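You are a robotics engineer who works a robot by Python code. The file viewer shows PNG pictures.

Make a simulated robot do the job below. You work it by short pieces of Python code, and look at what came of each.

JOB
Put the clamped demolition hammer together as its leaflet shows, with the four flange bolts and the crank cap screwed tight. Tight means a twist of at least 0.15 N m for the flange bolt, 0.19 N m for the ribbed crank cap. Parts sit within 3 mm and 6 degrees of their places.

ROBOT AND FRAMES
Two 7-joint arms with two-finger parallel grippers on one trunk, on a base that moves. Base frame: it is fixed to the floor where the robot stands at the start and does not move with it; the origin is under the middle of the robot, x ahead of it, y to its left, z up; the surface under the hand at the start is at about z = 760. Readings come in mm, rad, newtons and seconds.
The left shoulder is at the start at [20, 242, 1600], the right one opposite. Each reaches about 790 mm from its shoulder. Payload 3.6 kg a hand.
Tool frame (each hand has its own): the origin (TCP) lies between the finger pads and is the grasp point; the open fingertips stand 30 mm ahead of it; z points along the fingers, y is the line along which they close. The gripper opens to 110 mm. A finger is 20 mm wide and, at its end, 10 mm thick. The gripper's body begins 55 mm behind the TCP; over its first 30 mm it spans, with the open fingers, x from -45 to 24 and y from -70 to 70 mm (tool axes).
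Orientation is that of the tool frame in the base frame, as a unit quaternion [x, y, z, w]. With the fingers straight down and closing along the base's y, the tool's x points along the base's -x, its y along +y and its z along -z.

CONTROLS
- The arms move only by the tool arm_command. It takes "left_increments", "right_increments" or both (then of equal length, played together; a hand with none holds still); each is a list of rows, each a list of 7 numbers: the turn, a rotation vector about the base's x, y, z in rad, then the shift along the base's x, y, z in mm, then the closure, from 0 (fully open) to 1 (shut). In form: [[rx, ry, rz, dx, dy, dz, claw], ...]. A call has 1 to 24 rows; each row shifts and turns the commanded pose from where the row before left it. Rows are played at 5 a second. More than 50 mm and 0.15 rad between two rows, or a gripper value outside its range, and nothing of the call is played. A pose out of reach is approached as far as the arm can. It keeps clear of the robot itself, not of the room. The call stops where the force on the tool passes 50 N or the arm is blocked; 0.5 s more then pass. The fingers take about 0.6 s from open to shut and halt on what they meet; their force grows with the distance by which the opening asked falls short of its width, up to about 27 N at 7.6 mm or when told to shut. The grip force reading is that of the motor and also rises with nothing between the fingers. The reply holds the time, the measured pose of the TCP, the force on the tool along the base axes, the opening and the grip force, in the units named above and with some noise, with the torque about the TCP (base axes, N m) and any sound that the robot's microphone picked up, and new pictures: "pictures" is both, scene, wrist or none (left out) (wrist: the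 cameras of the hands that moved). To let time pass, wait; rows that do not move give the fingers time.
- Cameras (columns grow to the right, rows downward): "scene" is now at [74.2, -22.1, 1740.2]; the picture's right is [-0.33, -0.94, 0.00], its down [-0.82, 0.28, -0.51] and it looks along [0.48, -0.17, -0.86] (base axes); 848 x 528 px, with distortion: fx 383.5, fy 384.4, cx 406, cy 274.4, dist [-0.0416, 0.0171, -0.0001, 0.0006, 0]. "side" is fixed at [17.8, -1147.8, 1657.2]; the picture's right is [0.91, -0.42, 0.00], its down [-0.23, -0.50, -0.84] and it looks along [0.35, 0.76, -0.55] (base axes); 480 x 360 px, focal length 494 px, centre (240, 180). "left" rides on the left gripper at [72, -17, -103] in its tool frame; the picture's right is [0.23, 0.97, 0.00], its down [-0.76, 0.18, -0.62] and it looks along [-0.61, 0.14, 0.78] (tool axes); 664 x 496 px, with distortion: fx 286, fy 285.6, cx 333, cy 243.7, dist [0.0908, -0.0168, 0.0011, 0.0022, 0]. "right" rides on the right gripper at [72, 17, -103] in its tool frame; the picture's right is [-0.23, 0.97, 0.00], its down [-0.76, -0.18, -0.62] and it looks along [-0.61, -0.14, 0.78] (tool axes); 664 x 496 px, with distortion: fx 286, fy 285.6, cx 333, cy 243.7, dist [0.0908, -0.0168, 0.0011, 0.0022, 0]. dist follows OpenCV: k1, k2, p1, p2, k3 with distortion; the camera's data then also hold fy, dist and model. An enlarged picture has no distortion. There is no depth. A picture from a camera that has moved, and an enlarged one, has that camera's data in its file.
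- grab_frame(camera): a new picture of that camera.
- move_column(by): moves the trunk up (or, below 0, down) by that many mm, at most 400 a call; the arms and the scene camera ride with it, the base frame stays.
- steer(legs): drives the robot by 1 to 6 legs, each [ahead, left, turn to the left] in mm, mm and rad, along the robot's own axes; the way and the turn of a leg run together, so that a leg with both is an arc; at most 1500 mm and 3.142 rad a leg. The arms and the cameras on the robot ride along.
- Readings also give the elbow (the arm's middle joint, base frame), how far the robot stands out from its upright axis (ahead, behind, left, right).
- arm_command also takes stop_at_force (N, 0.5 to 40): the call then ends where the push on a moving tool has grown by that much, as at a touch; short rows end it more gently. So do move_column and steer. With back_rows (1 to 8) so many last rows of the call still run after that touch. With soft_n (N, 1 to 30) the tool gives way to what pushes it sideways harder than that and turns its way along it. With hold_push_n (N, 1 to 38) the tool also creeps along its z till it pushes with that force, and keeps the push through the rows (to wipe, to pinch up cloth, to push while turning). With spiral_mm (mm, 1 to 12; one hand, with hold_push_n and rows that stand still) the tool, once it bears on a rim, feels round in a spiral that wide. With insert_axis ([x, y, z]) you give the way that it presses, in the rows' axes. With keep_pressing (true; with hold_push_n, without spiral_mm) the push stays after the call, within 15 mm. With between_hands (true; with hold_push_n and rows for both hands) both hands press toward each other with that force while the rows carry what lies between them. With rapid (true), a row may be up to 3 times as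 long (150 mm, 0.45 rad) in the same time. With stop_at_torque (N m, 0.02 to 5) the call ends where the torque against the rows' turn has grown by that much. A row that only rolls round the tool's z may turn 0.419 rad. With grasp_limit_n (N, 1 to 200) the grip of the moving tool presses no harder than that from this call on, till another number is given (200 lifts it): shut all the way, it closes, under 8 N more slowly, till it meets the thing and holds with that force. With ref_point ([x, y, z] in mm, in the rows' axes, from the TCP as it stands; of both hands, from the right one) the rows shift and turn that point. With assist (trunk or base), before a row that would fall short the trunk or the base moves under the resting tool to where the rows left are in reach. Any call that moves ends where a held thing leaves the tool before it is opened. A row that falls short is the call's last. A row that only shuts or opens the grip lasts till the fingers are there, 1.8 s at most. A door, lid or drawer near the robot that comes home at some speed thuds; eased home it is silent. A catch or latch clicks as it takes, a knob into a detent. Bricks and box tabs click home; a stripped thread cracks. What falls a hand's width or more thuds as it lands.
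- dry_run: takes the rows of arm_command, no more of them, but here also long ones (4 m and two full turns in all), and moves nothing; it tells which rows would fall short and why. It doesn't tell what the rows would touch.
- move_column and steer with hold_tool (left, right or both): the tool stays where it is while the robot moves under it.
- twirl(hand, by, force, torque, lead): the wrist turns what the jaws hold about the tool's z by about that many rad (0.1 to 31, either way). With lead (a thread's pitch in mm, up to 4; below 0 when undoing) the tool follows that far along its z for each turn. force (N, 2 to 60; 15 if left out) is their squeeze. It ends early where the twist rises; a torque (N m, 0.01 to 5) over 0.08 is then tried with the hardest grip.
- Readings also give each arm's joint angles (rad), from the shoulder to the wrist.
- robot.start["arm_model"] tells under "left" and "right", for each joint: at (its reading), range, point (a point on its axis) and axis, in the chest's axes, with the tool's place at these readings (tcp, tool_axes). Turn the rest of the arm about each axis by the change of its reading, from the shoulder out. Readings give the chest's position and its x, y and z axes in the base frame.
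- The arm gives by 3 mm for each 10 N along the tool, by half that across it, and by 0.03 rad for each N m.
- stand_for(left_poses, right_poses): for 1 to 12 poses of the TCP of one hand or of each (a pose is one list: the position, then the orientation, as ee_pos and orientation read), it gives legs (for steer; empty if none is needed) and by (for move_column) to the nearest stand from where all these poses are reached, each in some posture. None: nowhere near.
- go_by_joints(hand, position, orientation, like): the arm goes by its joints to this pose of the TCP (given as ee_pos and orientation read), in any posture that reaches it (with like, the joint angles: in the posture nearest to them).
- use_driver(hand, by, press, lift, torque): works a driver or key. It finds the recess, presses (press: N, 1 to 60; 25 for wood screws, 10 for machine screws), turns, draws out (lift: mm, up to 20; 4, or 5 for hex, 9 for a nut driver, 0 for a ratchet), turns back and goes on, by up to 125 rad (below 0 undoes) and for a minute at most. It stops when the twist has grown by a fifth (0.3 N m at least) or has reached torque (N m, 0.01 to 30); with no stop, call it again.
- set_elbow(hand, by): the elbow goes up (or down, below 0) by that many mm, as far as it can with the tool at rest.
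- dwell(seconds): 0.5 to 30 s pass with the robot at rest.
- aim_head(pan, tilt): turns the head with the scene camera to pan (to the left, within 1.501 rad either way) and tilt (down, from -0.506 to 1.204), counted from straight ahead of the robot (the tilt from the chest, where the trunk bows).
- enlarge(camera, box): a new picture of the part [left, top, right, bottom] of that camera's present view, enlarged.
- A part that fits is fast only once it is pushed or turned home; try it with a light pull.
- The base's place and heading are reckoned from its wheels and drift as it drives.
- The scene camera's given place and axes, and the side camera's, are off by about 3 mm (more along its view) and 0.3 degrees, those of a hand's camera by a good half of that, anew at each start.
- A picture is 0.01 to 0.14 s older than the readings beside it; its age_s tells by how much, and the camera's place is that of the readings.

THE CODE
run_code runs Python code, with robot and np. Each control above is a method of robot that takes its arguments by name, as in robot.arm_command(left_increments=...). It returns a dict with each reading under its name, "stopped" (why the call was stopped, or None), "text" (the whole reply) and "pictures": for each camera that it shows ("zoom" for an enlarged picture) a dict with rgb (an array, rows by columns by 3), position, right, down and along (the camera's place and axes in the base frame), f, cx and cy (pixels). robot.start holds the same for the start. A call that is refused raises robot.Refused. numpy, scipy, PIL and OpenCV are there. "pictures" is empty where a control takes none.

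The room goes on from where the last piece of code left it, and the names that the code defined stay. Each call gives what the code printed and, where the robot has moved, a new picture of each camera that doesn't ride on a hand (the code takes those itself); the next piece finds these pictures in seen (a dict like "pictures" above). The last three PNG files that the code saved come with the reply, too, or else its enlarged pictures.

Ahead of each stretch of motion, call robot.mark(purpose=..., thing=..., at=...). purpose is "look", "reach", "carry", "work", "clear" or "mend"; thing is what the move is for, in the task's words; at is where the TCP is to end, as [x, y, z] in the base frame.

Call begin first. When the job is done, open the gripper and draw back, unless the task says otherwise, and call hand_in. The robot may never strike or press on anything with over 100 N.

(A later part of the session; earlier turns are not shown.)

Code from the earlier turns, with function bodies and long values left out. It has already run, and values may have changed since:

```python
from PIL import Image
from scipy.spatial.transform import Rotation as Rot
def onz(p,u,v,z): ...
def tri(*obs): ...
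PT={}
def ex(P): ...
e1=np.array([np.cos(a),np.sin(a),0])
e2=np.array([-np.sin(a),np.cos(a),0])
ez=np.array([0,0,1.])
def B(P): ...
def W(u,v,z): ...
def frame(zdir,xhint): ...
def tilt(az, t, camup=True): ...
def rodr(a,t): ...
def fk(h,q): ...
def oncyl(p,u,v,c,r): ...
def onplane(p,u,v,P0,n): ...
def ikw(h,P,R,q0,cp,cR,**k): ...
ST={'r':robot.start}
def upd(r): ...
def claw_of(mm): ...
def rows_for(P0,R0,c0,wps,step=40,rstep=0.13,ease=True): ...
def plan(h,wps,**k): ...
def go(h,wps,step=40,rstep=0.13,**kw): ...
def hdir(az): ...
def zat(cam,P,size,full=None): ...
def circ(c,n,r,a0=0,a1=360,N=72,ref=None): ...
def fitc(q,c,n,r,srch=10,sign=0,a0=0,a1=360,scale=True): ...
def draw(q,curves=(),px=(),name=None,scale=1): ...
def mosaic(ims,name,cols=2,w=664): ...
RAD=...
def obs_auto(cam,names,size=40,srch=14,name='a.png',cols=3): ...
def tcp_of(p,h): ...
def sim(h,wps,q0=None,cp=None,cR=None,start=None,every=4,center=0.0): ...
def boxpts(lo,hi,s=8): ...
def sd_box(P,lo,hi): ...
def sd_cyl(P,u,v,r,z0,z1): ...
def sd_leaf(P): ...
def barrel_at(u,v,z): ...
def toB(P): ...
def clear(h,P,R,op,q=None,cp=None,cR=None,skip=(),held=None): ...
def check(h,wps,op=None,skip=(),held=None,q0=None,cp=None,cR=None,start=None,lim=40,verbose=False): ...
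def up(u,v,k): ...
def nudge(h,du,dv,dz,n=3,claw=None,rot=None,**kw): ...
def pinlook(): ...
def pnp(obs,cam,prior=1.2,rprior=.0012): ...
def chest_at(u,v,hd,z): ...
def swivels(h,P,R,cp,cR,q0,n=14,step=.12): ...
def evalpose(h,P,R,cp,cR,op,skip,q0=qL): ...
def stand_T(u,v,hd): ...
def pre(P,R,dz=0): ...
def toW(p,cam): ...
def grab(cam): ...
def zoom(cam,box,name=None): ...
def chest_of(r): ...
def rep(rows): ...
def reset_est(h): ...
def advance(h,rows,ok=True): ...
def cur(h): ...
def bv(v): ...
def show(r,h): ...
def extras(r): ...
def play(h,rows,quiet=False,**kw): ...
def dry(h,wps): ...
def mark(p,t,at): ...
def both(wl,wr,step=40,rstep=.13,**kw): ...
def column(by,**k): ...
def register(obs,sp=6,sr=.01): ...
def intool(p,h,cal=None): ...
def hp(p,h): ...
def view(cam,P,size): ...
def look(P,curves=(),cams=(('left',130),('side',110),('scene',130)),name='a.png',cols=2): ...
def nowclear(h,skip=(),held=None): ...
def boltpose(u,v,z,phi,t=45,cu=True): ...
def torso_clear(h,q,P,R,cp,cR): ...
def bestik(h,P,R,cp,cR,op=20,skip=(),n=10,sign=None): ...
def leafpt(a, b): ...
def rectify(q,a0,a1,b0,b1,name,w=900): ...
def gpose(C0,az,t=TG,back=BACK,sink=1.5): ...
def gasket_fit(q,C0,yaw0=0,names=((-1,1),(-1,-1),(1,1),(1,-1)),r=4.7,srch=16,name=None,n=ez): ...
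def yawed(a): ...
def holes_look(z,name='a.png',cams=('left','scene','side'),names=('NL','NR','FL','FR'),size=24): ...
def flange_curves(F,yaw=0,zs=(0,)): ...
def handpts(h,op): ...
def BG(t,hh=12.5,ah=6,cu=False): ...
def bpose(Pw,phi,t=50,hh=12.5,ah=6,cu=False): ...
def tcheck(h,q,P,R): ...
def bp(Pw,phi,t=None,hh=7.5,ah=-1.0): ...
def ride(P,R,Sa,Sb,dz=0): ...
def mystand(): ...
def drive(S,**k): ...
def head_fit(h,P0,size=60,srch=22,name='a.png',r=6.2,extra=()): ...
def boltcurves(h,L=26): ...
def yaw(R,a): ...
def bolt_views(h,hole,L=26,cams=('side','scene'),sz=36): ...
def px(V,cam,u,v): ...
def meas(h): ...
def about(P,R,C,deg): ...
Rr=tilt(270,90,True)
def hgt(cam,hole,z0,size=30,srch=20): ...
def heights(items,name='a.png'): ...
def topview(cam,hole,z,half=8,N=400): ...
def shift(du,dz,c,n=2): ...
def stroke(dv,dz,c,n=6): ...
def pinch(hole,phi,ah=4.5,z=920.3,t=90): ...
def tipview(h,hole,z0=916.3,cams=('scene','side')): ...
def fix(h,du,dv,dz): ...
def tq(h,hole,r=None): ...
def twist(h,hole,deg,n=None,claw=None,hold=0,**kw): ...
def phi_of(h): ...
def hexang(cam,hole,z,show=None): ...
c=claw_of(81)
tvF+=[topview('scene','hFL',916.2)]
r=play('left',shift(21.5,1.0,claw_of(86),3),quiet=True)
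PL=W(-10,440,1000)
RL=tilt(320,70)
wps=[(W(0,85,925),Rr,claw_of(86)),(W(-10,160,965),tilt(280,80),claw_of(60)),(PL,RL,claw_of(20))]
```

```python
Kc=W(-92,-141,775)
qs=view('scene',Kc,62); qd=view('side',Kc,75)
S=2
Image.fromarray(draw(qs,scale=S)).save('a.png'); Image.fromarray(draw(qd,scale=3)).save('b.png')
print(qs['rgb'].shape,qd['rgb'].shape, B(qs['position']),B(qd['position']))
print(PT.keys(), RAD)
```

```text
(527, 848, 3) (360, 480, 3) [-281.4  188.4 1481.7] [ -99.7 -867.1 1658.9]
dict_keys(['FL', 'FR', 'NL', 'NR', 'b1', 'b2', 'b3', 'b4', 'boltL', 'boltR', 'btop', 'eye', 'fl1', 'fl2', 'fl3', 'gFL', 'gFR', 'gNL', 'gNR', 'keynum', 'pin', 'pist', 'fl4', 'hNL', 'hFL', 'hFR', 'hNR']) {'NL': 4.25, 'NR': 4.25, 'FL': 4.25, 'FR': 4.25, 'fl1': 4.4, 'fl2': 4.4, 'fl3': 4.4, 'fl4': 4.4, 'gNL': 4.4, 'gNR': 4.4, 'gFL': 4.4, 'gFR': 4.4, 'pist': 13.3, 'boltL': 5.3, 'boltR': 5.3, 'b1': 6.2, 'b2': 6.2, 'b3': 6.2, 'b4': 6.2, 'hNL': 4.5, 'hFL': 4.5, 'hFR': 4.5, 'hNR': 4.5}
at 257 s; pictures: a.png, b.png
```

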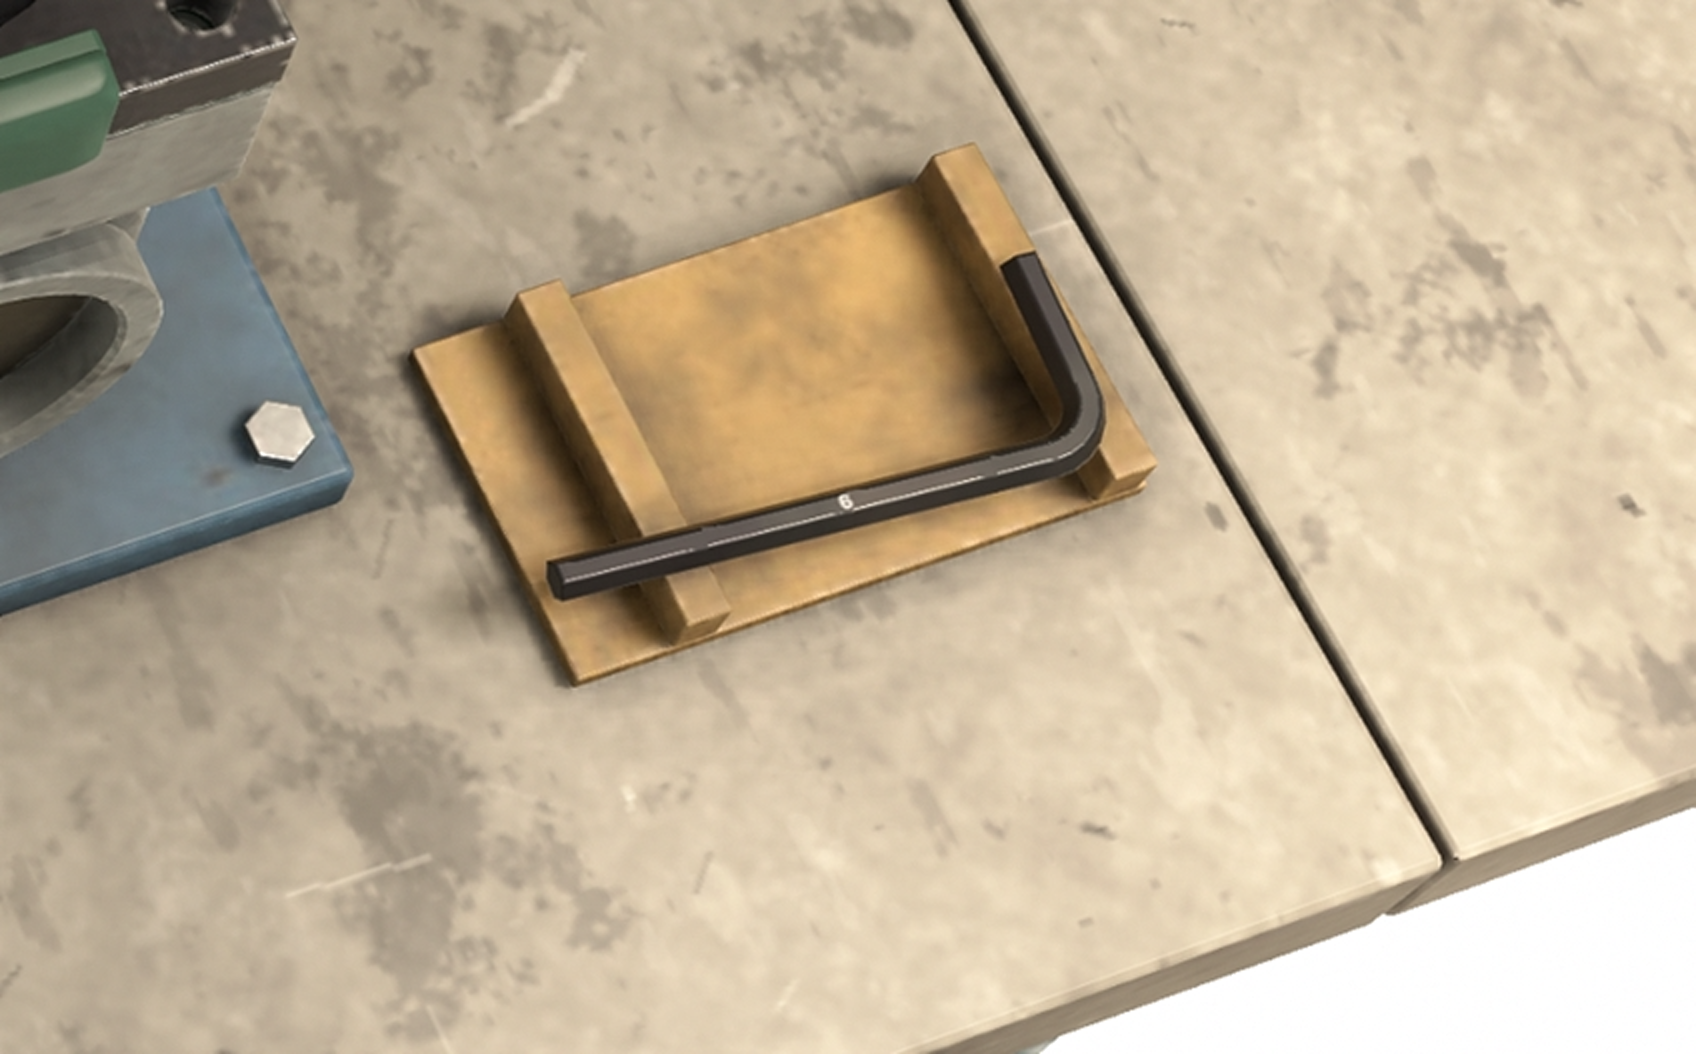

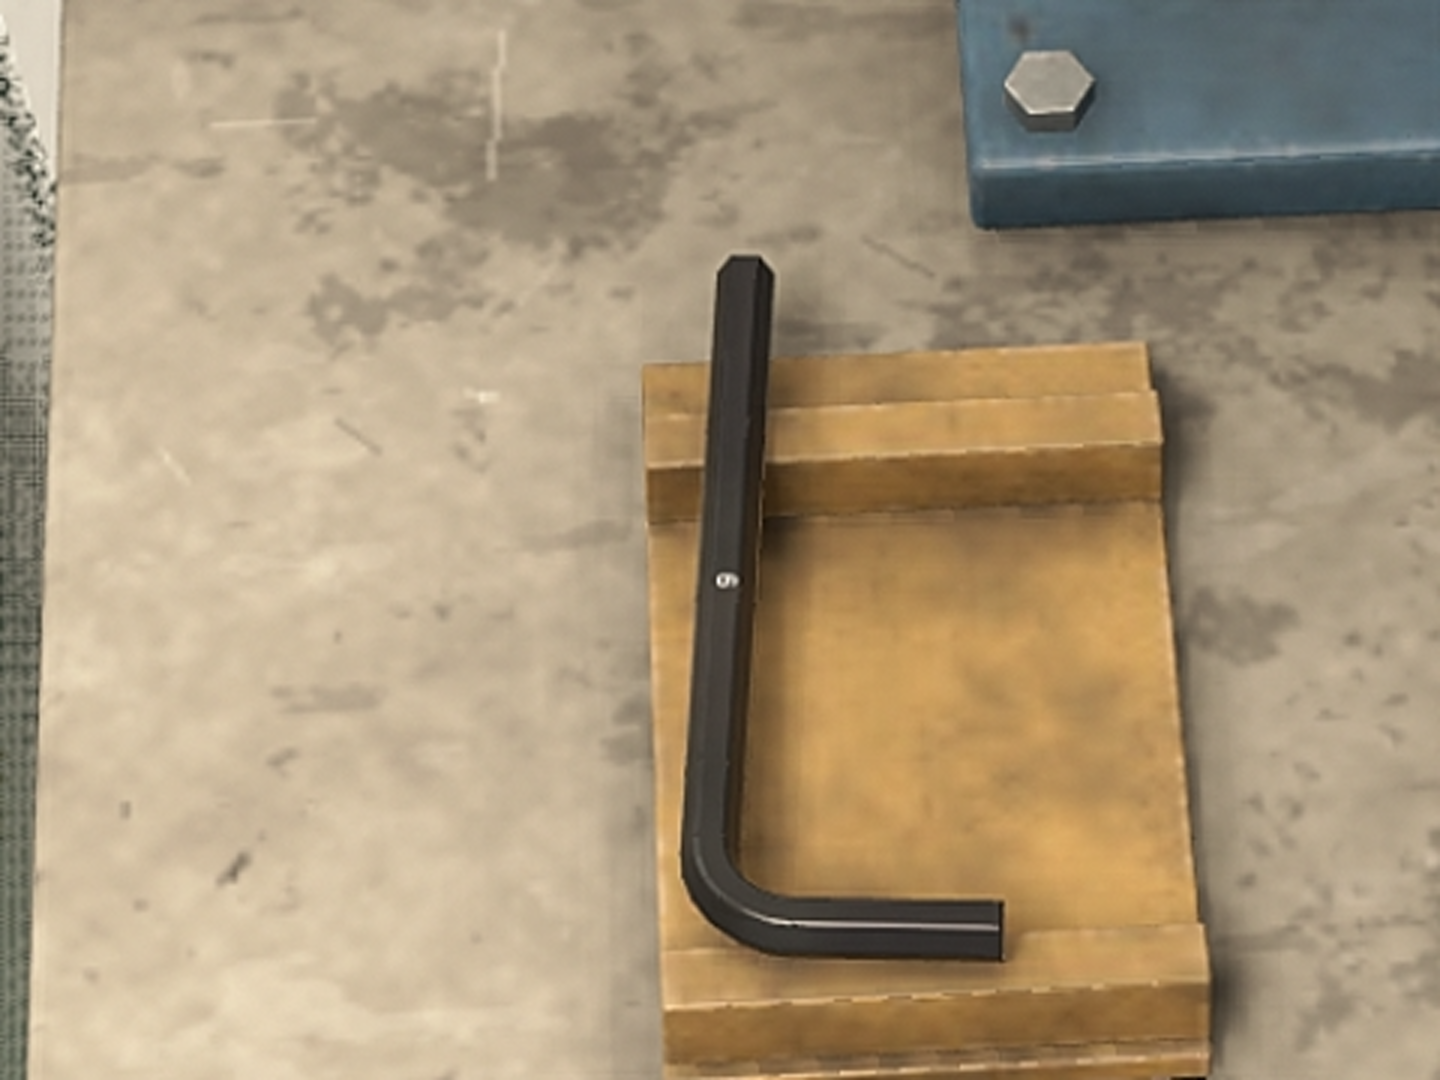

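```python
def T2(a,b): X,e=tri((qs,*up(*a,2)),(qd,*up(*b,3))); return B(X),e
for n,a,b in [('num',(846,501),(728,580)),('long end top',(556,571),(745,256)),('short end top',(1027,255),(1002,913)),
 ('bar1 top far-left',(516,292),(1156,390)),('bar1 top far-right',(560,280),(1163,441)),('bar1 top near-right',(728,612),(646,470)),('bar1 bottom near-right',(718,632),(648,524)),
 ('board near-left',(574,682),(642,366)),('board far-left',(412,352),(1146,342)),('bar2 top far-left',(933,155),(1203,924)),('bar2 top far-right',(974,143),(1211,981)),('bar2 top near-right',(1157,463),(663,1009)),('bar2 bot near-right',(1145,483),(665,1066)),('boltR',(280,430),(1049,82))]:
    print(n,*T2(a,b))
print(B(PT['boltR']),B(PT['keynum']))
for a in [(1443,858),(900,1052),(1690,772)]: print('edge',B(onz(qs,*up(*a,2),760)))
for b in [(62,100),(47,600),(28,1070)]: print('edge side',B(onz(qd,*up(*b,3),760)))
```

```text
num [ -90.3 -141.   779.7] [0.4, 0.4]
long end top [-86.5 -93.7 779.3] [0.8, 0.8]
short end top [ -61.9 -187.7  779.6] [0.4, 0.4]
bar1 top far-left [ -39.5 -111.1  773.2] [0.6, 0.6]
bar1 top far-right [ -39.6 -118.7  773.1] [0.3, 0.3]
bar1 top near-right [ -99.1 -118.6  772.3] [0.5, 0.5]
bar1 bottom near-right [ -99.3 -119.3  763.8] [0.4, 0.4]
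board near-left [-99.2 -95.  762.5] [0.5, 0.5]
board far-left [-39.8 -95.  762.8] [0.3, 0.3]
bar2 top far-left [ -39.5 -185.3  773.2] [0.7, 0.7]
bar2 top far-right [ -39.4 -192.7  773. ] [0.4, 0.4]
bar2 top near-right [ -98.8 -193.   773.2] [0.7, 0.7]
bar2 bot near-right [ -99.  -194.   764.8] [0.5, 0.5]
boltR [-49.4 -65.  774.7] [0.4, 0.4]
[-49.7 -65.2 774.4] [ -90.8 -141.4  780. ]
edge [-167.2 -209.1  760. ]
edge [-167.4 -116.2  760. ]
edge [-167.4 -252.3  760. ]
edge side [-169.3  -47.9  760. ]
edge side [-169.  -123.2  760. ]
edge side [-169.3 -187.   760. ]
at 257 s; pictures: none, as the robot has not moved
```

```python
KG=52.; KD=5.3; KLS=32.
def keytool(Cn,L,S,g=None):
    N=np.cross(S,L); z=0.5*S-0.8660254*N; R=frame(z,L); return np.array(Cn)+(g or KG)*L-z*(30-KD),R
def keypose(hole,al,ztip=912.): return keytool(np.r_[PT[hole][:2],ztip+KLS],hdir(al),-ez)
KC=W(-93.8,-185.6,776.2); KL=hdir(85.5); KS=hdir(-4.5)
def sim(h,stand,z,wps,q0,start=None,op=12,verbose=True,skip=()):
    cp,cR=chest_at(*stand,z); q=np.array(q0,float)
    if start is None:
        p,rm=fk(h,q)[:2]; P,R=cp+cR@p,Rot.from_matrix(cR@rm)
    else: P,R=start
    res=[]
    for name,P1,R1 in wps:
        n=int(max(np.linalg.norm(P1-P)/25,(R1*R.inv()).magnitude()/.12,1))+1; em=0; tc=1e9; cl=(1e9,)
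        for f in np.linspace(0,1,n+1)[1:]:
            Pp=P+f*(P1-P); Rp=Rot.from_rotvec(f*(R1*R.inv()).as_rotvec())*R; q,e=ikw(h,Pp,Rp,q,cp,cR); em=max(em,e); tc=min(tc,torso_clear(h,q,Pp,Rp,cp,cR))
            cl=min(cl,min(x for x in clear(h,Pp,Rp,op,q,cp,cR,skip) if x[1]!='fing'))
        P,R=P1,R1; res.append((name,em,tc,cl[0]))
        if verbose: print('%-10s e %.3f torso %4.0f'%(name,em,tc),q.round(2),(round(cl[0]),)+cl[1:],'el',B(cp+cR@fk(h,q)[2][3]).round())
    return res,q
def upz(pr,dz): return pr[0]+dz*ez,pr[1]
def hb(hole,z): return np.r_[PT[hole][:2],z]
Rq=tilt(90,90,True)
seqA=[('pre',W(-200,100,960),tilt(70,65)),('b1 up',*bp(W(-95.6,362,840),265)),('b1',*bp(W(-95.6,362,794.4),265)),('b1 up',*bp(W(-95.6,362,850),265)),('via',*bp(W(-120,-20,950),255)),('NR',*bp(hb('hNR',942),250)),('NR',*bp(hb('hNR',917.7),250)),
 ('via',*bp(W(-120,-40,950),255)),('b2 up',*bp(W(-95.7,410,850),265)),('b2',*bp(W(-95.7,410,794.4),265)),('b2 up',*bp(W(-95.7,410,850),265)),('via',*bp(W(-120,-60,950),265)),('via',*bp(W(0,-80,950),280)),('FR',*bp(hb('hFR',942),288)),('FR',*bp(hb('hFR',917.7),288)),('roll0',W(0,-85,922),Rq),('roll1',W(0,-9,921),Rq),('roll0',W(0,-85,922),Rq)]
qR=np.array(ST['r']['right_joint angles'])
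res,qA=sim('right',(-370,110,25),1342,seqA,qR)
```

```text
pre        e 0.000 torso  -53 [-0.25  0.91 -1.26  2.28  1.77  0.7   1.17] (87, 'body', 'barrel') el [-188. -326. 1136.]
b1 up      e 0.000 torso  -48 [ 0.44  0.27 -1.41  1.38  2.49  0.21  1.08] (13, 'elbow', 'barrel') el [-102.  -93. 1059.]
b1         e 0.000 torso   58 [ 0.28  0.14 -1.16  1.13  2.37 -0.04  1.09] (27, 'body', 'rack') el [-152.  -75. 1040.]
b1 up      e 0.000 torso   74 [ 0.48  0.29 -1.46  1.43  2.47  0.27  1.12] (4, 'elbow', 'barrel') el [ -89.  -94. 1065.]
via        e 0.001 torso   60 [-1.09  0.56  0.18  2.2   2.15 -0.68  1.49] (11, 'elbow', 'barrel') el [-369. -344. 1205.]
NR         e 0.000 torso  115 [-0.9   0.67  0.19  2.08  2.18 -0.63  1.62] (75, 'body', 'barrel') el [-314. -350. 1177.]
NR         e 0.000 torso  164 [-0.84  0.63  0.15  1.99  2.2  -0.67  1.57] (74, 'body', 'barrel') el [-316. -338. 1161.]
via        e 0.000 torso  111 [-1.09  0.44  0.3   2.17  2.16 -0.89  1.56] (83, 'body', 'barrel') el [-396. -323. 1198.]
b2 up      e 0.000 torso  -49 [-0.01 -0.25 -0.44  1.26  1.03 -0.63  1.99] (24, 'body', 'barrel') el [-267.   -9. 1042.]
b2         e 0.000 torso  -41 [ 0.11 -0.24 -0.48  0.93  1.46 -0.47  1.52] (17, 'body', 'rack') el [-233.    4. 1044.]
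b2 up      e 0.000 torso  -36 [ 0.01 -0.21 -0.51  1.26  1.02 -0.58  2.05] (36, 'body', 'rack') el [-256.  -17. 1038.]
via        e 0.000 torso  -31 [-1.09  0.62  0.31  2.09  2.34 -0.99  1.49] (19, 'body', 'barrel') el [-350. -356. 1212.]
via        e 0.000 torso  161 [-0.61  0.99  0.13  1.71  2.63 -1.32  1.6 ] (100, 'body', 'barrel') el [-198. -366. 1190.]
FR         e 0.000 torso  195 [-0.2   0.98 -0.18  1.57  2.59 -1.43  1.71] (43, 'wrist', 'panel') el [-142. -333. 1162.]
FR         e 0.000 torso  189 [-0.15  0.93 -0.22  1.48  2.57 -1.46  1.67] (43, 'wrist', 'panel') el [-142. -321. 1147.]
roll0      e 0.001 torso  129 [-0.35  0.48  0.27  1.29  2.8  -1.88  1.68] (59, 'wrist', 'panel') el [-244. -264. 1078.]
roll1      e 0.000 torso  104 [-0.3   0.36  0.21  1.42  2.6  -1.7   1.68] (21, 'body', 'barrel') el [-253. -228. 1059.]
roll0      e 0.000 torso  110 [-0.35  0.48  0.27  1.29  2.8  -1.88  1.68] (40, 'body', 'barrel') el [-244. -264. 1078.]
at 257 s; pictures: none, as the robot has not moved
```

```python
import time
def seq_bolts(ph):
    return [('pre',*bp(W(-130,-60,930),230)),('b1 up',*bp(W(-95.6,362,835),ph)),('b1',*bp(W(-95.6,362,794.4),ph)),('b1 up',*bp(W(-95.6,362,835),ph)),('via',*bp(W(-95,-20,945),240)),('NR',*bp(hb('hNR',942),240)),('NR',*bp(hb('hNR',917.7),240)),
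 ('via',*bp(W(-95,-40,935),235)),('b2 up',*bp(W(-95.7,410,835),ph)),('b2',*bp(W(-95.7,410,794.4),ph)),('b2 up',*bp(W(-95.7,410,835),ph)),('via',*bp(W(-95,-50,945),245)),('via',*bp(W(0,-70,950),280)),('FR',*bp(hb('hFR',942),288)),('FR',*bp(hb('hFR',917.7),288)),('roll0',W(0,-85,922),Rq),('roll1',W(0,-9,921),Rq),('roll0',W(0,-85,922),Rq)]
t0=time.time(); out=[]
for st in [(-370,110,25),(-400,130,25),(-430,150,30),(-430,130,40),(-400,100,40),(-450,170,20),(-450,120,35),(-400,170,35),(-470,150,45)]:
    for ph in (225,240,255):
        res,q=sim('right',st,1342,seq_bolts(ph),qR,verbose=False); res=res[1:]
        print(st,ph,'e %.3f'%max(x[1] for x in res),max(res,key=lambda x:x[1])[0],'torso',round(min(x[2] for x in res)),min(res,key=lambda x:x[2])[0],'clear',round(min(x[3] for x in res)),min(res,key=lambda x:x[3])[0])
print(time.time()-t0)
```

```text
(-370, 110, 25) 225 e 0.188 FR torso -60 b2 up clear 21 roll1
(-370, 110, 25) 240 e 0.001 via torso -31 b2 up clear 19 b2
(-370, 110, 25) 255 e 0.188 FR torso -8 b2 clear 17 via
(-400, 130, 25) 225 e 0.443 roll1 torso -38 b2 up clear 21 roll1
(-400, 130, 25) 240 e 0.001 via torso -9 b2 up clear 19 b2
(-400, 130, 25) 255 e 0.190 FR torso 19 b2 clear 17 via
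(-430, 150, 30) 225 e 0.318 roll0 torso 2 b2 up clear 21 roll1
(-430, 150, 30) 240 e 0.318 roll0 torso 33 b2 clear 19 b2
(-430, 150, 30) 255 e 0.318 roll0 torso 50 b2 clear 17 via
(-430, 130, 40) 225 e 0.168 roll0 torso 25 b1 up clear 21 roll1
(-430, 130, 40) 240 e 0.168 roll0 torso 56 b1 up clear 19 b2
(-430, 130, 40) 255 e 0.168 roll0 torso 63 b2 clear 17 via
(-400, 100, 40) 225 e 0.154 roll0 torso -10 b1 up clear 21 roll1
(-400, 100, 40) 240 e 0.154 roll0 torso 15 b1 up clear 19 b2
(-400, 100, 40) 255 e 0.154 roll0 torso 40 b1 up clear 17 via
(-450, 170, 20) 225 e 0.184 via torso 14 b2 clear 20 FR
(-450, 170, 20) 240 e 0.001 b2 up torso 12 b2 clear 19 b2
(-450, 170, 20) 255 e 0.184 via torso 39 b2 clear 17 via
(-450, 120, 35) 225 e 0.280 roll0 torso 15 b2 clear 21 roll1
(-450, 120, 35) 240 e 0.280 roll0 torso 39 b2 clear 19 b2
(-450, 120, 35) 255 e 0.280 roll0 torso 40 b2 clear 17 via
(-400, 170, 35) 225 e 0.172 roll0 torso -7 b2 up clear 21 roll1
(-400, 170, 35) 240 e 0.172 roll0 torso 36 b2 up clear 19 b2
(-400, 170, 35) 255 e 0.172 roll0 torso 62 b2 clear 17 via
(-470, 150, 45) 225 e 0.150 FR torso 60 b2 clear 21 roll1
(-470, 150, 45) 240 e 0.150 FR torso 87 b2 clear 19 b2
(-470, 150, 45) 255 e 0.150 FR torso 87 b2 clear 17 via
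59.45325756072998
at 257 s; pictures: none, as the robot has not moved
```

```python
rng=np.random.default_rng(0); LIM=np.array(robot.start['arm_model']['right']['range']); print(LIM)
def allsol(h,P,R,cp,cR,n=30,op=12):
    lim=np.array(robot.start['arm_model'][h]['range']); out=[]
    for i in range(n):
        q,e=ikw(h,P,R,rng.uniform(lim[:,0],lim[:,1])*.7,cp,cR,it=80)
        if e<2e-3:
            tc=torso_clear(h,q,P,R,cp,cR); cl=min(x for x in clear(h,P,R,op,q,cp,cR) if x[1] in('fore','elbow','upper'))
            mg=min((q-lim[:,0]).min(),(lim[:,1]-q).min())
            if tc>0 and cl[0]>15: out.append((q,tc,cl[0],mg))
    return out
st=(-430,150,30); cp,cR=chest_at(*st,1342)
for name,(P,R) in [('b2',bp(W(-95.7,410,794.4),250)),('b1',bp(W(-95.7,362,794.4),250)),('NR',bp(hb('hNR',917.7),240)),('FR',bp(hb('hFR',917.7),288)),('roll0',(W(0,-85,922),Rq)),('roll1',(W(0,-9,922),Rq))]:
    print(name)
    for q,tc,cl,mg in sorted(allsol('right',P,R,cp,cR),key=lambda x:(np.sign(x[0][5]),x[0][2]))[::2]: print('   ',q.round(2),round(tc),round(cl),round(mg,2))
```

```text
[[-1.152  2.967]
 [-0.401  2.566]
 [-2.566  2.566]
 [ 0.035  2.513]
 [-2.862  2.862]
 [-2.862  2.862]
 [-3.002  3.002]]
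b2
    [ 0.81  0.13 -2.11  1.12 -0.66 -0.87 -0.65] 99 23 0.46
    [ 0.37  0.19 -1.29  1.12 -1.14 -0.38 -1.22] 72 82 0.59
    [ 0.11  0.02 -0.73  1.12 -0.12 -0.03 -2.94] 25 84 0.06
    [ 0.1   0.   -0.69  1.12  0.79 -0.04  2.39] 20 84 0.4
    [ 0.12  0.02 -0.74  1.12  2.75  0.03  0.46] 26 85 0.12
    [ 0.1   0.01 -0.71  1.12 -2.8   0.03 -0.31] 23 85 0.06
    [ 0.07 -0.04 -0.61  1.12 -1.97  0.09 -1.26] 12 85 0.36
b1
    [ 0.63  0.33 -1.83  1.27 -0.88 -0.75 -0.84] 117 20 0.73
    [ 0.34  0.33 -1.33  1.27 -1.14 -0.43 -1.18] 98 68 0.73
    [ 0.03  0.15 -0.74  1.27 -0.07 -0.03 -2.94] 50 84 0.06
    [ 0.02  0.14 -0.72  1.27  0.48 -0.04  2.77] 47 84 0.23
    [ 0.02  0.14 -0.71  1.27  0.56 -0.04  2.69] 46 84 0.31
    [ 0.44  0.35 -1.5   1.27  1.81  0.55  1.81] 107 50 0.75
    [ 0.17  0.26 -1.02  1.27  1.8   0.22  1.59] 76 85 0.67
NR
    [ 1.04  1.42 -2.5   1.91 -1.43 -1.11 -0.15] 236 164 0.07
    [ 0.32  1.47 -1.7   1.91 -1.55 -0.98 -0.16] 236 164 0.6
    [-0.3   1.46 -1.04  1.91 -1.64 -0.9  -0.16] 236 164 0.6
    [-0.71  1.4  -0.57  1.91 -1.75 -0.81 -0.14] 236 164 0.44
    [-1.    0.97  0.06  1.91 -2.79 -0.42  0.47] 206 164 0.07
    [-0.62  0.07  0.68  1.91  1.98 -1.31  1.98] 69 164 0.47
    [-0.47 -0.08  0.85  1.91  1.94 -1.6   2.08] 30 164 0.32
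    [-0.92  0.62  0.28  1.91 -0.98  0.57 -2.02] 166 164 0.23
    [-0.88  0.54  0.34  1.91 -1.17  0.66 -1.93] 155 164 0.27
    [-0.74  0.25  0.53  1.91 -1.64  1.04 -1.84] 107 164 0.41
    [-0.46 -0.09  0.86  1.91 -2.16  1.61 -2.02] 28 164 0.32
FR
    [ 0.86  1.27 -1.85  1.21 -2.74 -1.37  1.  ] 234 59 0.12
    [-0.13  0.88 -0.01  1.21  2.65 -1.78  1.73] 186 59 0.21
    [-0.11  0.75  0.18  1.21  2.55 -1.96  1.87] 171 59 0.32
    [-0.03  0.55  0.46  1.21  2.44 -2.31  2.12] 143 58 0.42
    [ 1.27  0.43  2.5   1.21 -0.63 -2.39  0.88] 189 30 0.06
    [ 1.27  0.43  2.51  1.21 -0.64 -2.39  0.88] 189 30 0.06
    [ 0.06  1.17 -0.65  1.21 -0.95  1.47 -2.64] 212 58 0.37
    [-0.08  1.05 -0.31  1.21 -1.24  1.59 -2.56] 202 58 0.45
    [-0.13  0.83  0.06  1.21 -1.69  1.84 -2.53] 181 58 0.47
roll0
    [ 0.25  1.14 -1.42  1.   -2.12 -1.86  0.95] 208 118 0.74
    [-0.17  1.01 -0.59  1.   -2.62 -1.79  1.17] 195 118 0.24
    [-0.24  0.93 -0.35  1.   -2.79 -1.81  1.27] 188 118 0.07
    [-0.25  0.92 -0.34  1.   -2.8  -1.81  1.28] 187 118 0.06
    [ 0.3   1.14 -1.51  1.   -0.13  1.87  2.88] 208 117 0.12
    [-0.28  0.71  0.1   1.   -1.28  1.95 -2.86] 164 117 0.15
    [-0.26  0.62  0.28  0.99 -1.51  2.05 -2.83] 151 117 0.17
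    [-0.24  0.57  0.37  0.99 -1.64  2.12 -2.83] 144 117 0.17
    [-0.22  0.53  0.44  1.   -1.75  2.17 -2.84] 138 117 0.16
    [-0.19  0.47  0.55  1.   -1.93  2.27 -2.87] 129 117 0.13
roll1
    [ 0.93  1.01 -2.44  1.2  -1.62 -1.83  0.64] 213 102 0.12
    [ 0.73  1.09 -2.07  1.21 -1.88 -1.69  0.67] 213 102 0.49
    [-0.15  0.96 -0.57  1.2  -2.8  -1.48  1.07] 191 102 0.06
    [-0.18  0.33  0.5   1.2   2.65 -2.04  1.88] 103 101 0.21
    [ 0.46  1.12 -1.64  1.2   0.06  1.59  2.94] 209 101 0.06
    [ 0.46  1.12 -1.64  1.2   0.06  1.59  2.94] 209 101 0.06
    [-0.14  0.98 -0.6   1.2  -0.49  1.48 -2.94] 192 101 0.06
    [-0.25  0.82 -0.24  1.2  -0.83  1.53 -2.77] 175 101 0.23
    [-0.28  0.67  0.    1.2  -1.13  1.63 -2.67] 156 101 0.33
    [-0.26  0.56  0.17  1.2  -1.36  1.74 -2.62] 140 101 0.38
    [-0.25  0.5   0.26  1.2  -1.49  1.81 -2.61] 130 101 0.39
at 257 s; pictures: none, as the robot has not moved
```

```python
KX=-1
def keytool(Cn,L,S,g=None):
    N=np.cross(S,L); z=0.5*S-0.8660254*N; R=frame(z,KX*L); return np.array(Cn)+(g or KG)*L-z*(30-KD),R
def lst(name,P,R,cp,cR,n=24):
    S=allsol('right',P,R,cp,cR,n,op=6); cl=[x for x in clear('right',P,R,6) if not(x[1]=='fing' and x[2] in('key',))][0]
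    print(name,'hand clear',round(cl[0]),cl[1:])
    gs={}
    for s in S: gs.setdefault((np.sign(s[0][4]),np.sign(s[0][5])),[]).append(s)
    for k,v in sorted(gs.items()):
        q,tc,c2,mg=max(v,key=lambda s:min(s[3],.5)+min(s[1],80)/200-abs(s[0][2]+.6)*.1); print('    ',k,q.round(2),round(tc),round(c2),round(mg,2))
st=(-440,160,22); cp,cR=chest_at(*st,1342)
for KX in (-1,1):
    print('=== KX',KX)
    lst('pick',*keytool(KC,KL,KS),cp,cR)
    for hole,al in (('hNR',350),('hNR',280),('hFR',370),('hFR',290),('hFL',27),('hFL',-25),('hNL',269),('hNL',215)):
        lst(hole+str(al),*keypose(hole,al),cp,cR)
```

```text
=== KX -1
pick hand clear 6 ('fing', 'table')
     (np.float64(-1.0), np.float64(-1.0)) [-0.4   1.02 -0.7   1.86 -0.01 -0.99  0.48] 191 138 0.65
     (np.float64(1.0), np.float64(-1.0)) [-0.55  0.9  -0.46  1.86  0.01 -0.94  0.25] 185 138 0.61
     (np.float64(1.0), np.float64(1.0)) [-0.67  0.59 -0.11  1.86  2.79  0.86  2.43] 150 138 0.07
hNR350 hand clear 2 ('fing', 'barrel')
     (np.float64(-1.0), np.float64(-1.0)) [ 1.29  1.39 -2.28  1.63 -2.58 -0.76 -0.83] 248 152 0.28
     (np.float64(-1.0), np.float64(1.0)) [-0.1   1.35 -0.64  1.63 -0.45  0.74  2.39] 233 152 0.61
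     (np.float64(1.0), np.float64(-1.0)) [-0.34  0.73  0.25  1.63  2.22 -1.34  0.44] 168 152 0.64
     (np.float64(1.0), np.float64(1.0)) [ 1.28  1.39 -2.27  1.63  0.16  0.76  1.92] 248 152 0.3
hNR280 hand clear 39 ('fing', 'barrel')
     (np.float64(-1.0), np.float64(-1.0)) [-0.57  1.24 -0.58  2.23 -0.5  -1.22 -2.39] 157 164 0.28
     (np.float64(-1.0), np.float64(1.0)) [-0.69 -0.04  0.41  2.23 -2.8   0.58 -2.  ] 48 164 0.06
     (np.float64(1.0), np.float64(-1.0)) [-0.77  0.19  0.27  2.23  0.21 -0.49  1.97] 95 164 0.28
     (np.float64(1.0), np.float64(1.0)) [ 0.73  1.35 -2.04  2.23  1.89  1.56  0.22] 156 164 0.28
hFR370 hand clear 23 ('wrist', 'panel')
     (np.float64(-1.0), np.float64(-1.0)) [ 1.21  1.08 -2.07  1.08 -2.77 -1.3  -0.38] 233 38 0.09
     (np.float64(-1.0), np.float64(1.0)) [ 0.35  0.93 -0.47  1.08 -1.48  1.61  2.39] 196 38 0.62
     (np.float64(1.0), np.float64(-1.0)) [ 0.33  0.91 -0.41  1.08  2.59 -1.64  0.23] 194 38 0.27
hFR290 hand clear 38 ('fing', 'barrel')
     (np.float64(-1.0), np.float64(-1.0)) [-0.15  1.39 -0.85  2.05 -0.57 -0.89 -2.36] 236 117 0.46
     (np.float64(-1.0), np.float64(1.0)) [-0.57  0.41  0.29  2.05 -2.75  0.54 -1.75] 122 117 0.12
     (np.float64(1.0), np.float64(-1.0)) [-0.44  0.1   0.49  2.05  0.99 -0.8   1.22] 61 117 0.46
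hFL27 hand clear 37 ('fing', 'barrel')
     (np.float64(-1.0), np.float64(-1.0)) [ 1.28  0.81 -2.17  0.91 -2.75 -1.49 -0.31] 217 84 0.11
     (np.float64(-1.0), np.float64(1.0)) [ 0.54  0.5  -0.07  0.91 -2.48  2.26  2.04] 155 54 0.38
     (np.float64(1.0), np.float64(-1.0)) [ 0.53  0.44  0.08  0.91  2.22 -2.39  0.6 ] 147 41 0.48
     (np.float64(1.0), np.float64(1.0)) [1.38 0.16 2.45 0.91 0.82 2.2  1.12] 169 21 0.12
hFL-25 hand clear 14 ('cam', 'barrel')
     (np.float64(-1.0), np.float64(-1.0)) [ 1.46  1.21 -2.46  1.68 -1.88 -0.57 -1.32] 246 83 0.11
     (np.float64(-1.0), np.float64(1.0)) [ 0.24  1.26 -0.91  1.68 -0.27  0.32  2.61] 225 83 0.39
     (np.float64(1.0), np.float64(-1.0)) [-0.2   0.85 -0.06  1.68  1.99 -0.76  0.55] 181 83 0.83
     (np.float64(1.0), np.float64(1.0)) [ 0.78  1.31 -1.58  1.68  0.42  0.36  2.02] 237 83 0.83
hNL269 hand clear -5 ('fing', 'barrel')
     (np.float64(-1.0), np.float64(-1.0)) [-0.42  0.8  -0.59  2.27 -0.36 -1.46 -2.72] 81 146 0.25
     (np.float64(1.0), np.float64(-1.0)) [ 1.03  0.93 -2.32  2.27  0.4  -2.27 -1.54] 81 114 0.24
     (np.float64(1.0), np.float64(1.0)) [ 0.25  1.07 -1.41  2.27  1.88  1.91 -0.23] 81 145 0.25
hNL215 hand clear 32 ('fing', 'barrel')
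     (np.float64(-1.0), np.float64(-1.0)) [-0.18  0.07 -0.53  1.97 -0.18 -2.47 -2.18] 5 166 0.4
     (np.float64(-1.0), np.float64(1.0)) [ 1.42  0.17 -2.5   1.97 -2.8   2.32  1.01] 78 40 0.06
     (np.float64(1.0), np.float64(-1.0)) [-0.12  0.16 -0.62  1.97  0.12 -2.71 -1.93] 24 162 0.15
     (np.float64(1.0), np.float64(1.0)) [-0.19  0.05 -0.52  1.97  1.06  2.43 -0.94] 2 166 0.43
=== KX 1
pick hand clear 6 ('fing', 'table')
     (np.float64(-1.0), np.float64(-1.0)) [ 2.91  2.04  2.2   1.86 -0.02 -1.03 -2.5 ] 194 138 0.06
     (np.float64(1.0), np.float64(-1.0)) [-0.59 -0.    0.37  1.86  0.39 -0.88  1.93] 47 138 0.4
     (np.float64(1.0), np.float64(1.0)) [ 0.03  1.16 -1.28  1.86  2.54  1.08  0.24] 196 138 0.32
hNR350 hand clear 2 ('fing', 'barrel')
     (np.float64(-1.0), np.float64(-1.0)) [ 0.77  1.43 -1.67  1.63 -2.8  -0.73  2.46] 244 152 0.06
     (np.float64(-1.0), np.float64(1.0)) [-0.14  1.34 -0.58  1.63 -0.49  0.75 -0.73] 232 152 0.88
     (np.float64(1.0), np.float64(-1.0)) [ 0.03  0.15  0.8   1.63  2.05 -2.34 -2.25] 72 139 0.52
     (np.float64(1.0), np.float64(1.0)) [ 0.93  1.42 -1.85  1.63  0.01  0.74 -1.1 ] 245 152 0.72
hNR280 hand clear 39 ('fing', 'barrel')
     (np.float64(-1.0), np.float64(-1.0)) [-0.81  0.97 -0.18  2.23 -0.56 -0.94  0.4 ] 157 164 0.28
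     (np.float64(-1.0), np.float64(1.0)) [-0.66 -0.11  0.46  2.23 -2.72  0.63  0.97] 31 164 0.14
     (np.float64(1.0), np.float64(-1.0)) [-0.77  0.18  0.28  2.23  0.22 -0.49 -1.18] 93 164 0.28
     (np.float64(1.0), np.float64(1.0)) [-0.85  0.63  0.04  2.23  2.35  0.66  2.68] 153 164 0.28
hFR370 hand clear 23 ('wrist', 'panel')
     (np.float64(-1.0), np.float64(-1.0)) [ 1.38  0.3   2.42  1.08 -0.63 -2.23  2.64] 185 38 0.14
     (np.float64(-1.0), np.float64(1.0)) [ 0.37  0.95 -0.53  1.08 -1.42  1.59 -0.76] 199 38 1.04
     (np.float64(1.0), np.float64(-1.0)) [ 0.27  0.74 -0.07  1.08  2.39 -1.88 -2.73] 176 38 0.27
     (np.float64(1.0), np.float64(1.0)) [ 1.33  0.24  2.31  1.08  0.97  2.37 -2.17] 176 31 0.26
hFR290 hand clear 33 ('body', 'barrel')
     (np.float64(-1.0), np.float64(-1.0)) [-0.43  1.31 -0.5   2.05 -0.57 -0.8   0.64] 229 117 0.46
     (np.float64(1.0), np.float64(-1.0)) [-0.65  0.72  0.11  2.05  0.05 -0.44 -0.65] 170 117 0.46
     (np.float64(1.0), np.float64(1.0)) [ 0.82  1.42 -1.92  2.05  2.04  1.04 -2.72] 240 117 0.28
hFL27 hand clear 37 ('fing', 'barrel')
     (np.float64(-1.0), np.float64(-1.0)) [ 1.4   0.19  2.51  0.91 -0.87 -2.15  2.64] 173 27 0.06
     (np.float64(-1.0), np.float64(1.0)) [ 0.66  0.75 -0.73  0.91 -1.67  1.83 -0.92] 186 85 0.87
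     (np.float64(1.0), np.float64(-1.0)) [ 0.54  0.54 -0.15  0.91  2.33 -2.19 -2.66] 160 61 0.35
hFL-25 hand clear -2 ('body', 'barrel')
     (np.float64(-1.0), np.float64(-1.0)) [ 1.03  1.3  -1.89  1.68 -2.3  -0.4   2.04] 241 83 0.56
     (np.float64(-1.0), np.float64(1.0)) [ 0.03  1.18 -0.61  1.68 -0.72  0.38 -0.19] 214 83 0.83
     (np.float64(1.0), np.float64(-1.0)) [-0.07  1.12 -0.44  1.68  2.39 -0.44 -2.94] 207 83 0.06
     (np.float64(1.0), np.float64(1.0)) [ 0.77  1.31 -1.57  1.68  0.41  0.36 -1.11] 237 83 0.83
hNL269 hand clear -5 ('fing', 'barrel')
     (np.float64(-1.0), np.float64(-1.0)) [-0.43  0.8  -0.58  2.27 -0.36 -1.46  0.42] 81 146 0.25
     (np.float64(1.0), np.float64(-1.0)) [ 1.15  0.85 -2.48  2.27  0.53 -2.35  1.77] 81 93 0.09
     (np.float64(1.0), np.float64(1.0)) [-0.65  0.31 -0.17  2.27  2.12  0.98  2.42] 67 146 0.25
hNL215 hand clear 32 ('fing', 'barrel')
     (np.float64(-1.0), np.float64(-1.0)) [-0.18  0.07 -0.54  1.97 -0.17 -2.47  0.96] 5 166 0.39
     (np.float64(1.0), np.float64(-1.0)) [-0.14  0.13 -0.59  1.97  0.01 -2.62  1.12] 18 164 0.24
     (np.float64(1.0), np.float64(1.0)) [-0.11  0.18 -0.64  1.97  0.9   2.78  2.  ] 28 161 0.08
at 257 s; pictures: none, as the robot has not moved
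```

```python
tv=[topview('left','hNL',916.3),topview('scene','hNL',916.3)]
mark('work','flange bolt',W(5,48,920))
c=claw_of(81)
rows=[[0,0,0,*map(float,7.2*e1+3*e2-0.3*ez),c]]*3+stroke(22,0,c,4)
r=play('left',rows)
tv+=[topview('left','hNL',916.3),topview('scene','hNL',916.3)]
mosaic([tv[0],tv[2],tv[1],tv[3]],'b.png',4,w=400)
```

```text
est off by [-20.267  -0.277  -0.692]
left t 258.4 B [  3.6  43.3 919.4] z [-0.014 -1.     0.004] x [0.01  0.004 1.   ] Fb [-36.  -11.5   0.3] Tb [-0.14  0.3   0.16] open 88.0 grip 18.0 q [ 0.11  0.17 -0.45  1.27  2.34 -0.9   1.37] el [-165.  432. 1033.]
at 262 s; pictures: scene, side, b.png
```

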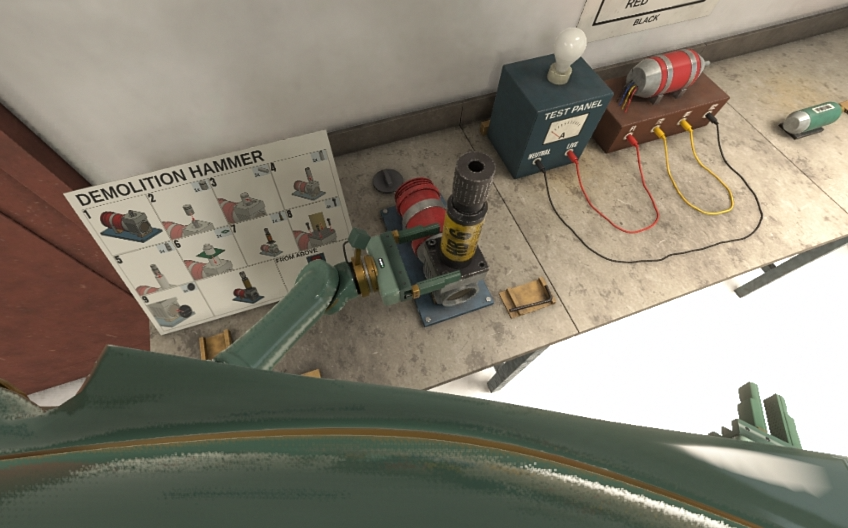

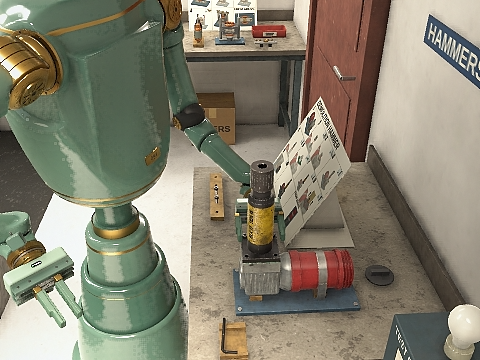

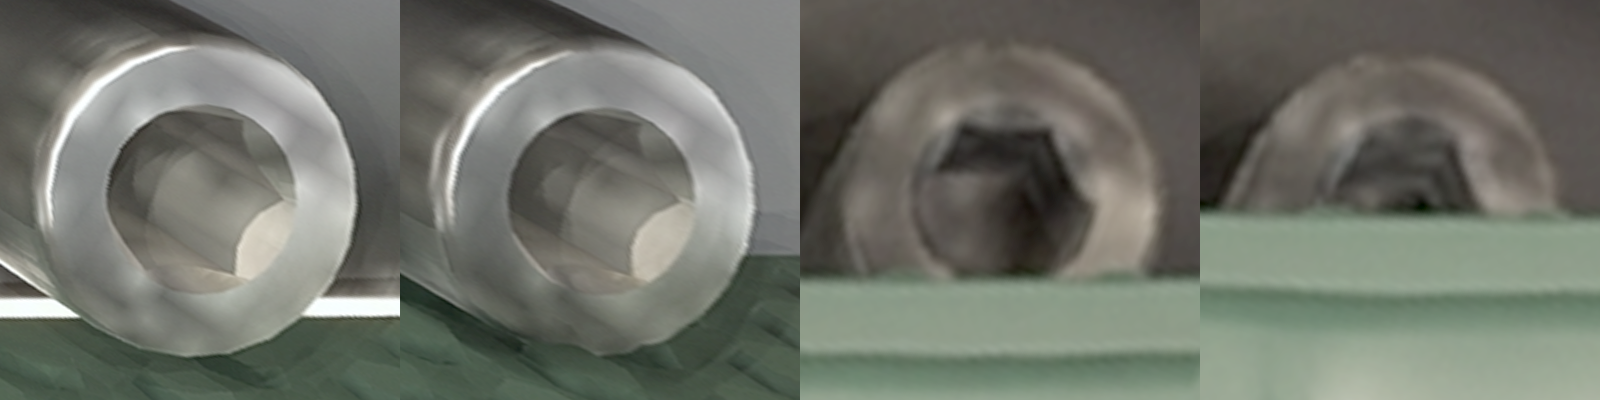

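```python
PL=W(-40,400,1000); RL=tilt(320,70)
mark('clear','flange bolt',PL)
r=play('left',shift(-21.6,1.2,claw_of(88),3),quiet=True); reset_est('left'); show(r,'left')
wps=[(W(0,90,927),Rr,claw_of(88)),(W(-10,160,965),tilt(280,80),claw_of(60)),(PL,RL,claw_of(20))]
r=go('left',wps,step=38)
print(r['stands out'],mystand())
```

```text
est off by [20.125  0.076 -0.634]
left t 263.3 B [  0.7  50.7 920. ] z [ 0.004 -1.     0.005] x [0.002 0.005 1.   ] Fb [ 0.1 -0.1  0. ] Tb [0.   0.   0.02] open 87.9 grip 0.1 q [ 0.07  0.18 -0.44  1.32  2.33 -0.88  1.35] el [-172.  444. 1035.] 
left t 266.1 B [-40.4 400.1 999.5] z [ 0.719 -0.605 -0.343] x [ 0.262 -0.221  0.939] Fb [-0.8 -0.3  0.4] Tb [ 0.   -0.03 -0.03] open 19.6 grip 0.1 q [-1.11  0.3   0.28  2.31  2.1  -0.24  1.48] el [-410.  627. 1194.] 
[250.0, 300.0, 409.0, 616.0] (np.float64(-370.2), np.float64(217.3), np.float64(-27.767817017292806))
at 266 s; pictures: scene, side
```

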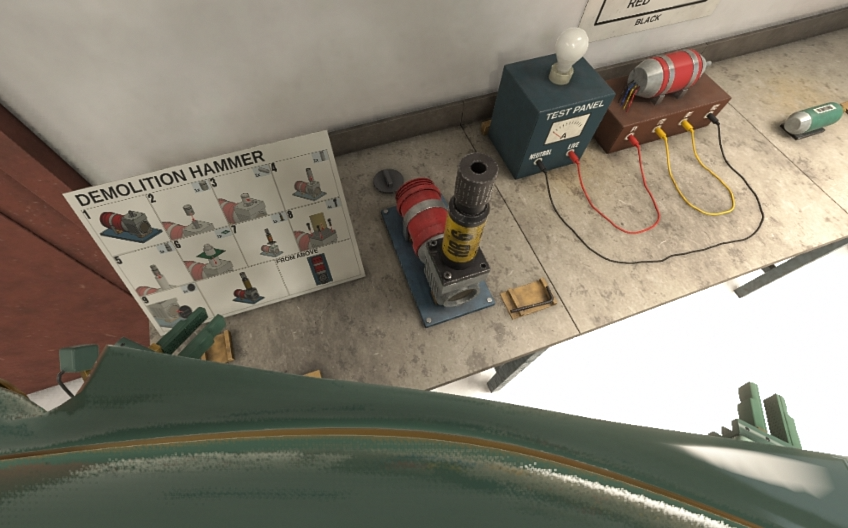

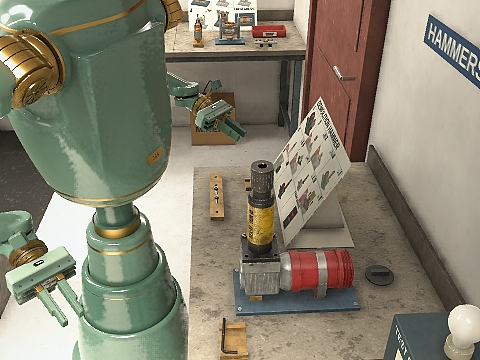

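```python
PT['tNL']=hb('hNL',916.3); PT['tFL']=hb('hFL',916.3); RAD['tNL']=RAD['tFL']=6.2
KX=-1
qFR=np.array([-0.15,0.93,-0.22,1.48,2.57,-1.46,1.67])
def seq2(ph):
    return [('roll0',W(0,-85,922),Rq),('roll1',W(0,-9,921),Rq),('roll0',W(0,-85,922),Rq),('FR',*bp(hb('hFR',917.7),285)),('FR',*bp(hb('hFR',942),285)),('via',*bp(W(0,-70,950),280)),('via',*bp(W(-85,-50,940),265)),('b2 up',*bp(W(-95.7,410,835),ph)),('b2',*bp(W(-95.7,410,794.4),ph)),('b2 up',*bp(W(-95.7,410,835),ph)),('via',*bp(W(-85,-20,940),258)),('NR',*bp(hb('hNR',917.7),255)),('via',*bp(W(-85,-20,940),258)),('b1',*bp(W(-95.6,362,794.4),ph))]
for st,z in [((-400,130,25),1342),((-420,160,22),1342),((-400,160,30),1342),((-400,130,25),1300),((-420,160,22),1300)]:
    for ph in (255,270):
        print(st,z,ph); cp,cR=chest_at(*st,z); q0,e=ikw('right',W(0,-85,922),Rq,qFR,cp,cR,it=200)
        res,q=sim('right',st,z,seq2(ph),q0,verbose=False); res=res[1:]
        print('   e %.3f'%max(x[1] for x in res),max(res,key=lambda x:x[1])[0],'torso',round(min(x[2] for x in res)),min(res,key=lambda x:x[2])[0],'clear',round(min(x[3] for x in res)),min(res,key=lambda x:x[3])[0],'q0',q0.round(2),'qb1',q.round(2))
```

```text
(-400, 130, 25) 1342 255
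   e 0.001 b2 torso -79 b2 up clear -3 b1 q0 [-0.22  0.46  0.37  1.15  2.8  -2.07  1.82] qb1 [-0.08 -0.18 -0.34  1.19  1.35 -0.47  1.61]
(-400, 130, 25) 1342 270
   e 0.000 b2 up torso -72 b2 up clear -7 b2 up q0 [-0.22  0.46  0.37  1.15  2.8  -2.07  1.82] qb1 [ 0.01 -0.26 -0.1   1.11  1.34 -0.95  1.6 ]
(-420, 160, 22) 1342 255
   e 0.001 roll0 torso -75 b2 up clear -3 b1 q0 [-0.03  0.46  0.44  0.95  2.8  -2.33  1.98] qb1 [-0.09 -0.23 -0.18  1.2   1.34 -0.68  1.59]
(-420, 160, 22) 1342 270
   e 0.001 roll0 torso -68 b2 up clear -7 b2 up q0 [-0.03  0.46  0.44  0.95  2.8  -2.33  1.98] qb1 [ 0.04 -0.27 -0.01  1.1   1.34 -1.09  1.6 ]
(-400, 160, 30) 1342 255
   e 0.043 roll0 torso -77 b2 up clear -3 b1 q0 [-0.23  0.35  0.72  1.08  2.8  -2.4   2.04] qb1 [-0.21 -0.21 -0.14  1.33  1.36 -0.6   1.57]
(-400, 160, 30) 1342 270
   e 0.043 roll0 torso -70 b2 up clear -7 b2 up q0 [-0.23  0.35  0.72  1.08  2.8  -2.4   2.04] qb1 [-0.1  -0.26  0.05  1.27  1.35 -1.06  1.61]
(-400, 130, 25) 1300 255
   e 0.000 roll0 torso -85 b2 up clear -3 b1 q0 [-0.3   0.45  0.46  1.37  2.8  -2.03  1.94] qb1 [-0.16 -0.19 -0.34  1.43  1.05 -0.57  1.94]
(-400, 130, 25) 1300 270
   e 0.000 roll0 torso -75 b2 up clear -7 b2 up q0 [-0.3   0.45  0.46  1.37  2.8  -2.03  1.94] qb1 [-0.06 -0.25 -0.16  1.36  1.23 -1.02  1.83]
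(-420, 160, 22) 1300 255
   e 0.008 roll0 torso -79 b2 up clear -3 b1 q0 [-0.08  0.39  0.6   1.21  2.8  -2.37  2.21] qb1 [-0.16 -0.23 -0.22  1.44  1.14 -0.75  1.86]
(-420, 160, 22) 1300 270
   e 0.008 roll0 torso -71 b2 up clear -7 b2 up q0 [-0.08  0.39  0.6   1.21  2.8  -2.37  2.21] qb1 [-0.04 -0.27 -0.07  1.36  1.26 -1.17  1.82]
at 266 s; pictures: none, as the robot has not moved
```

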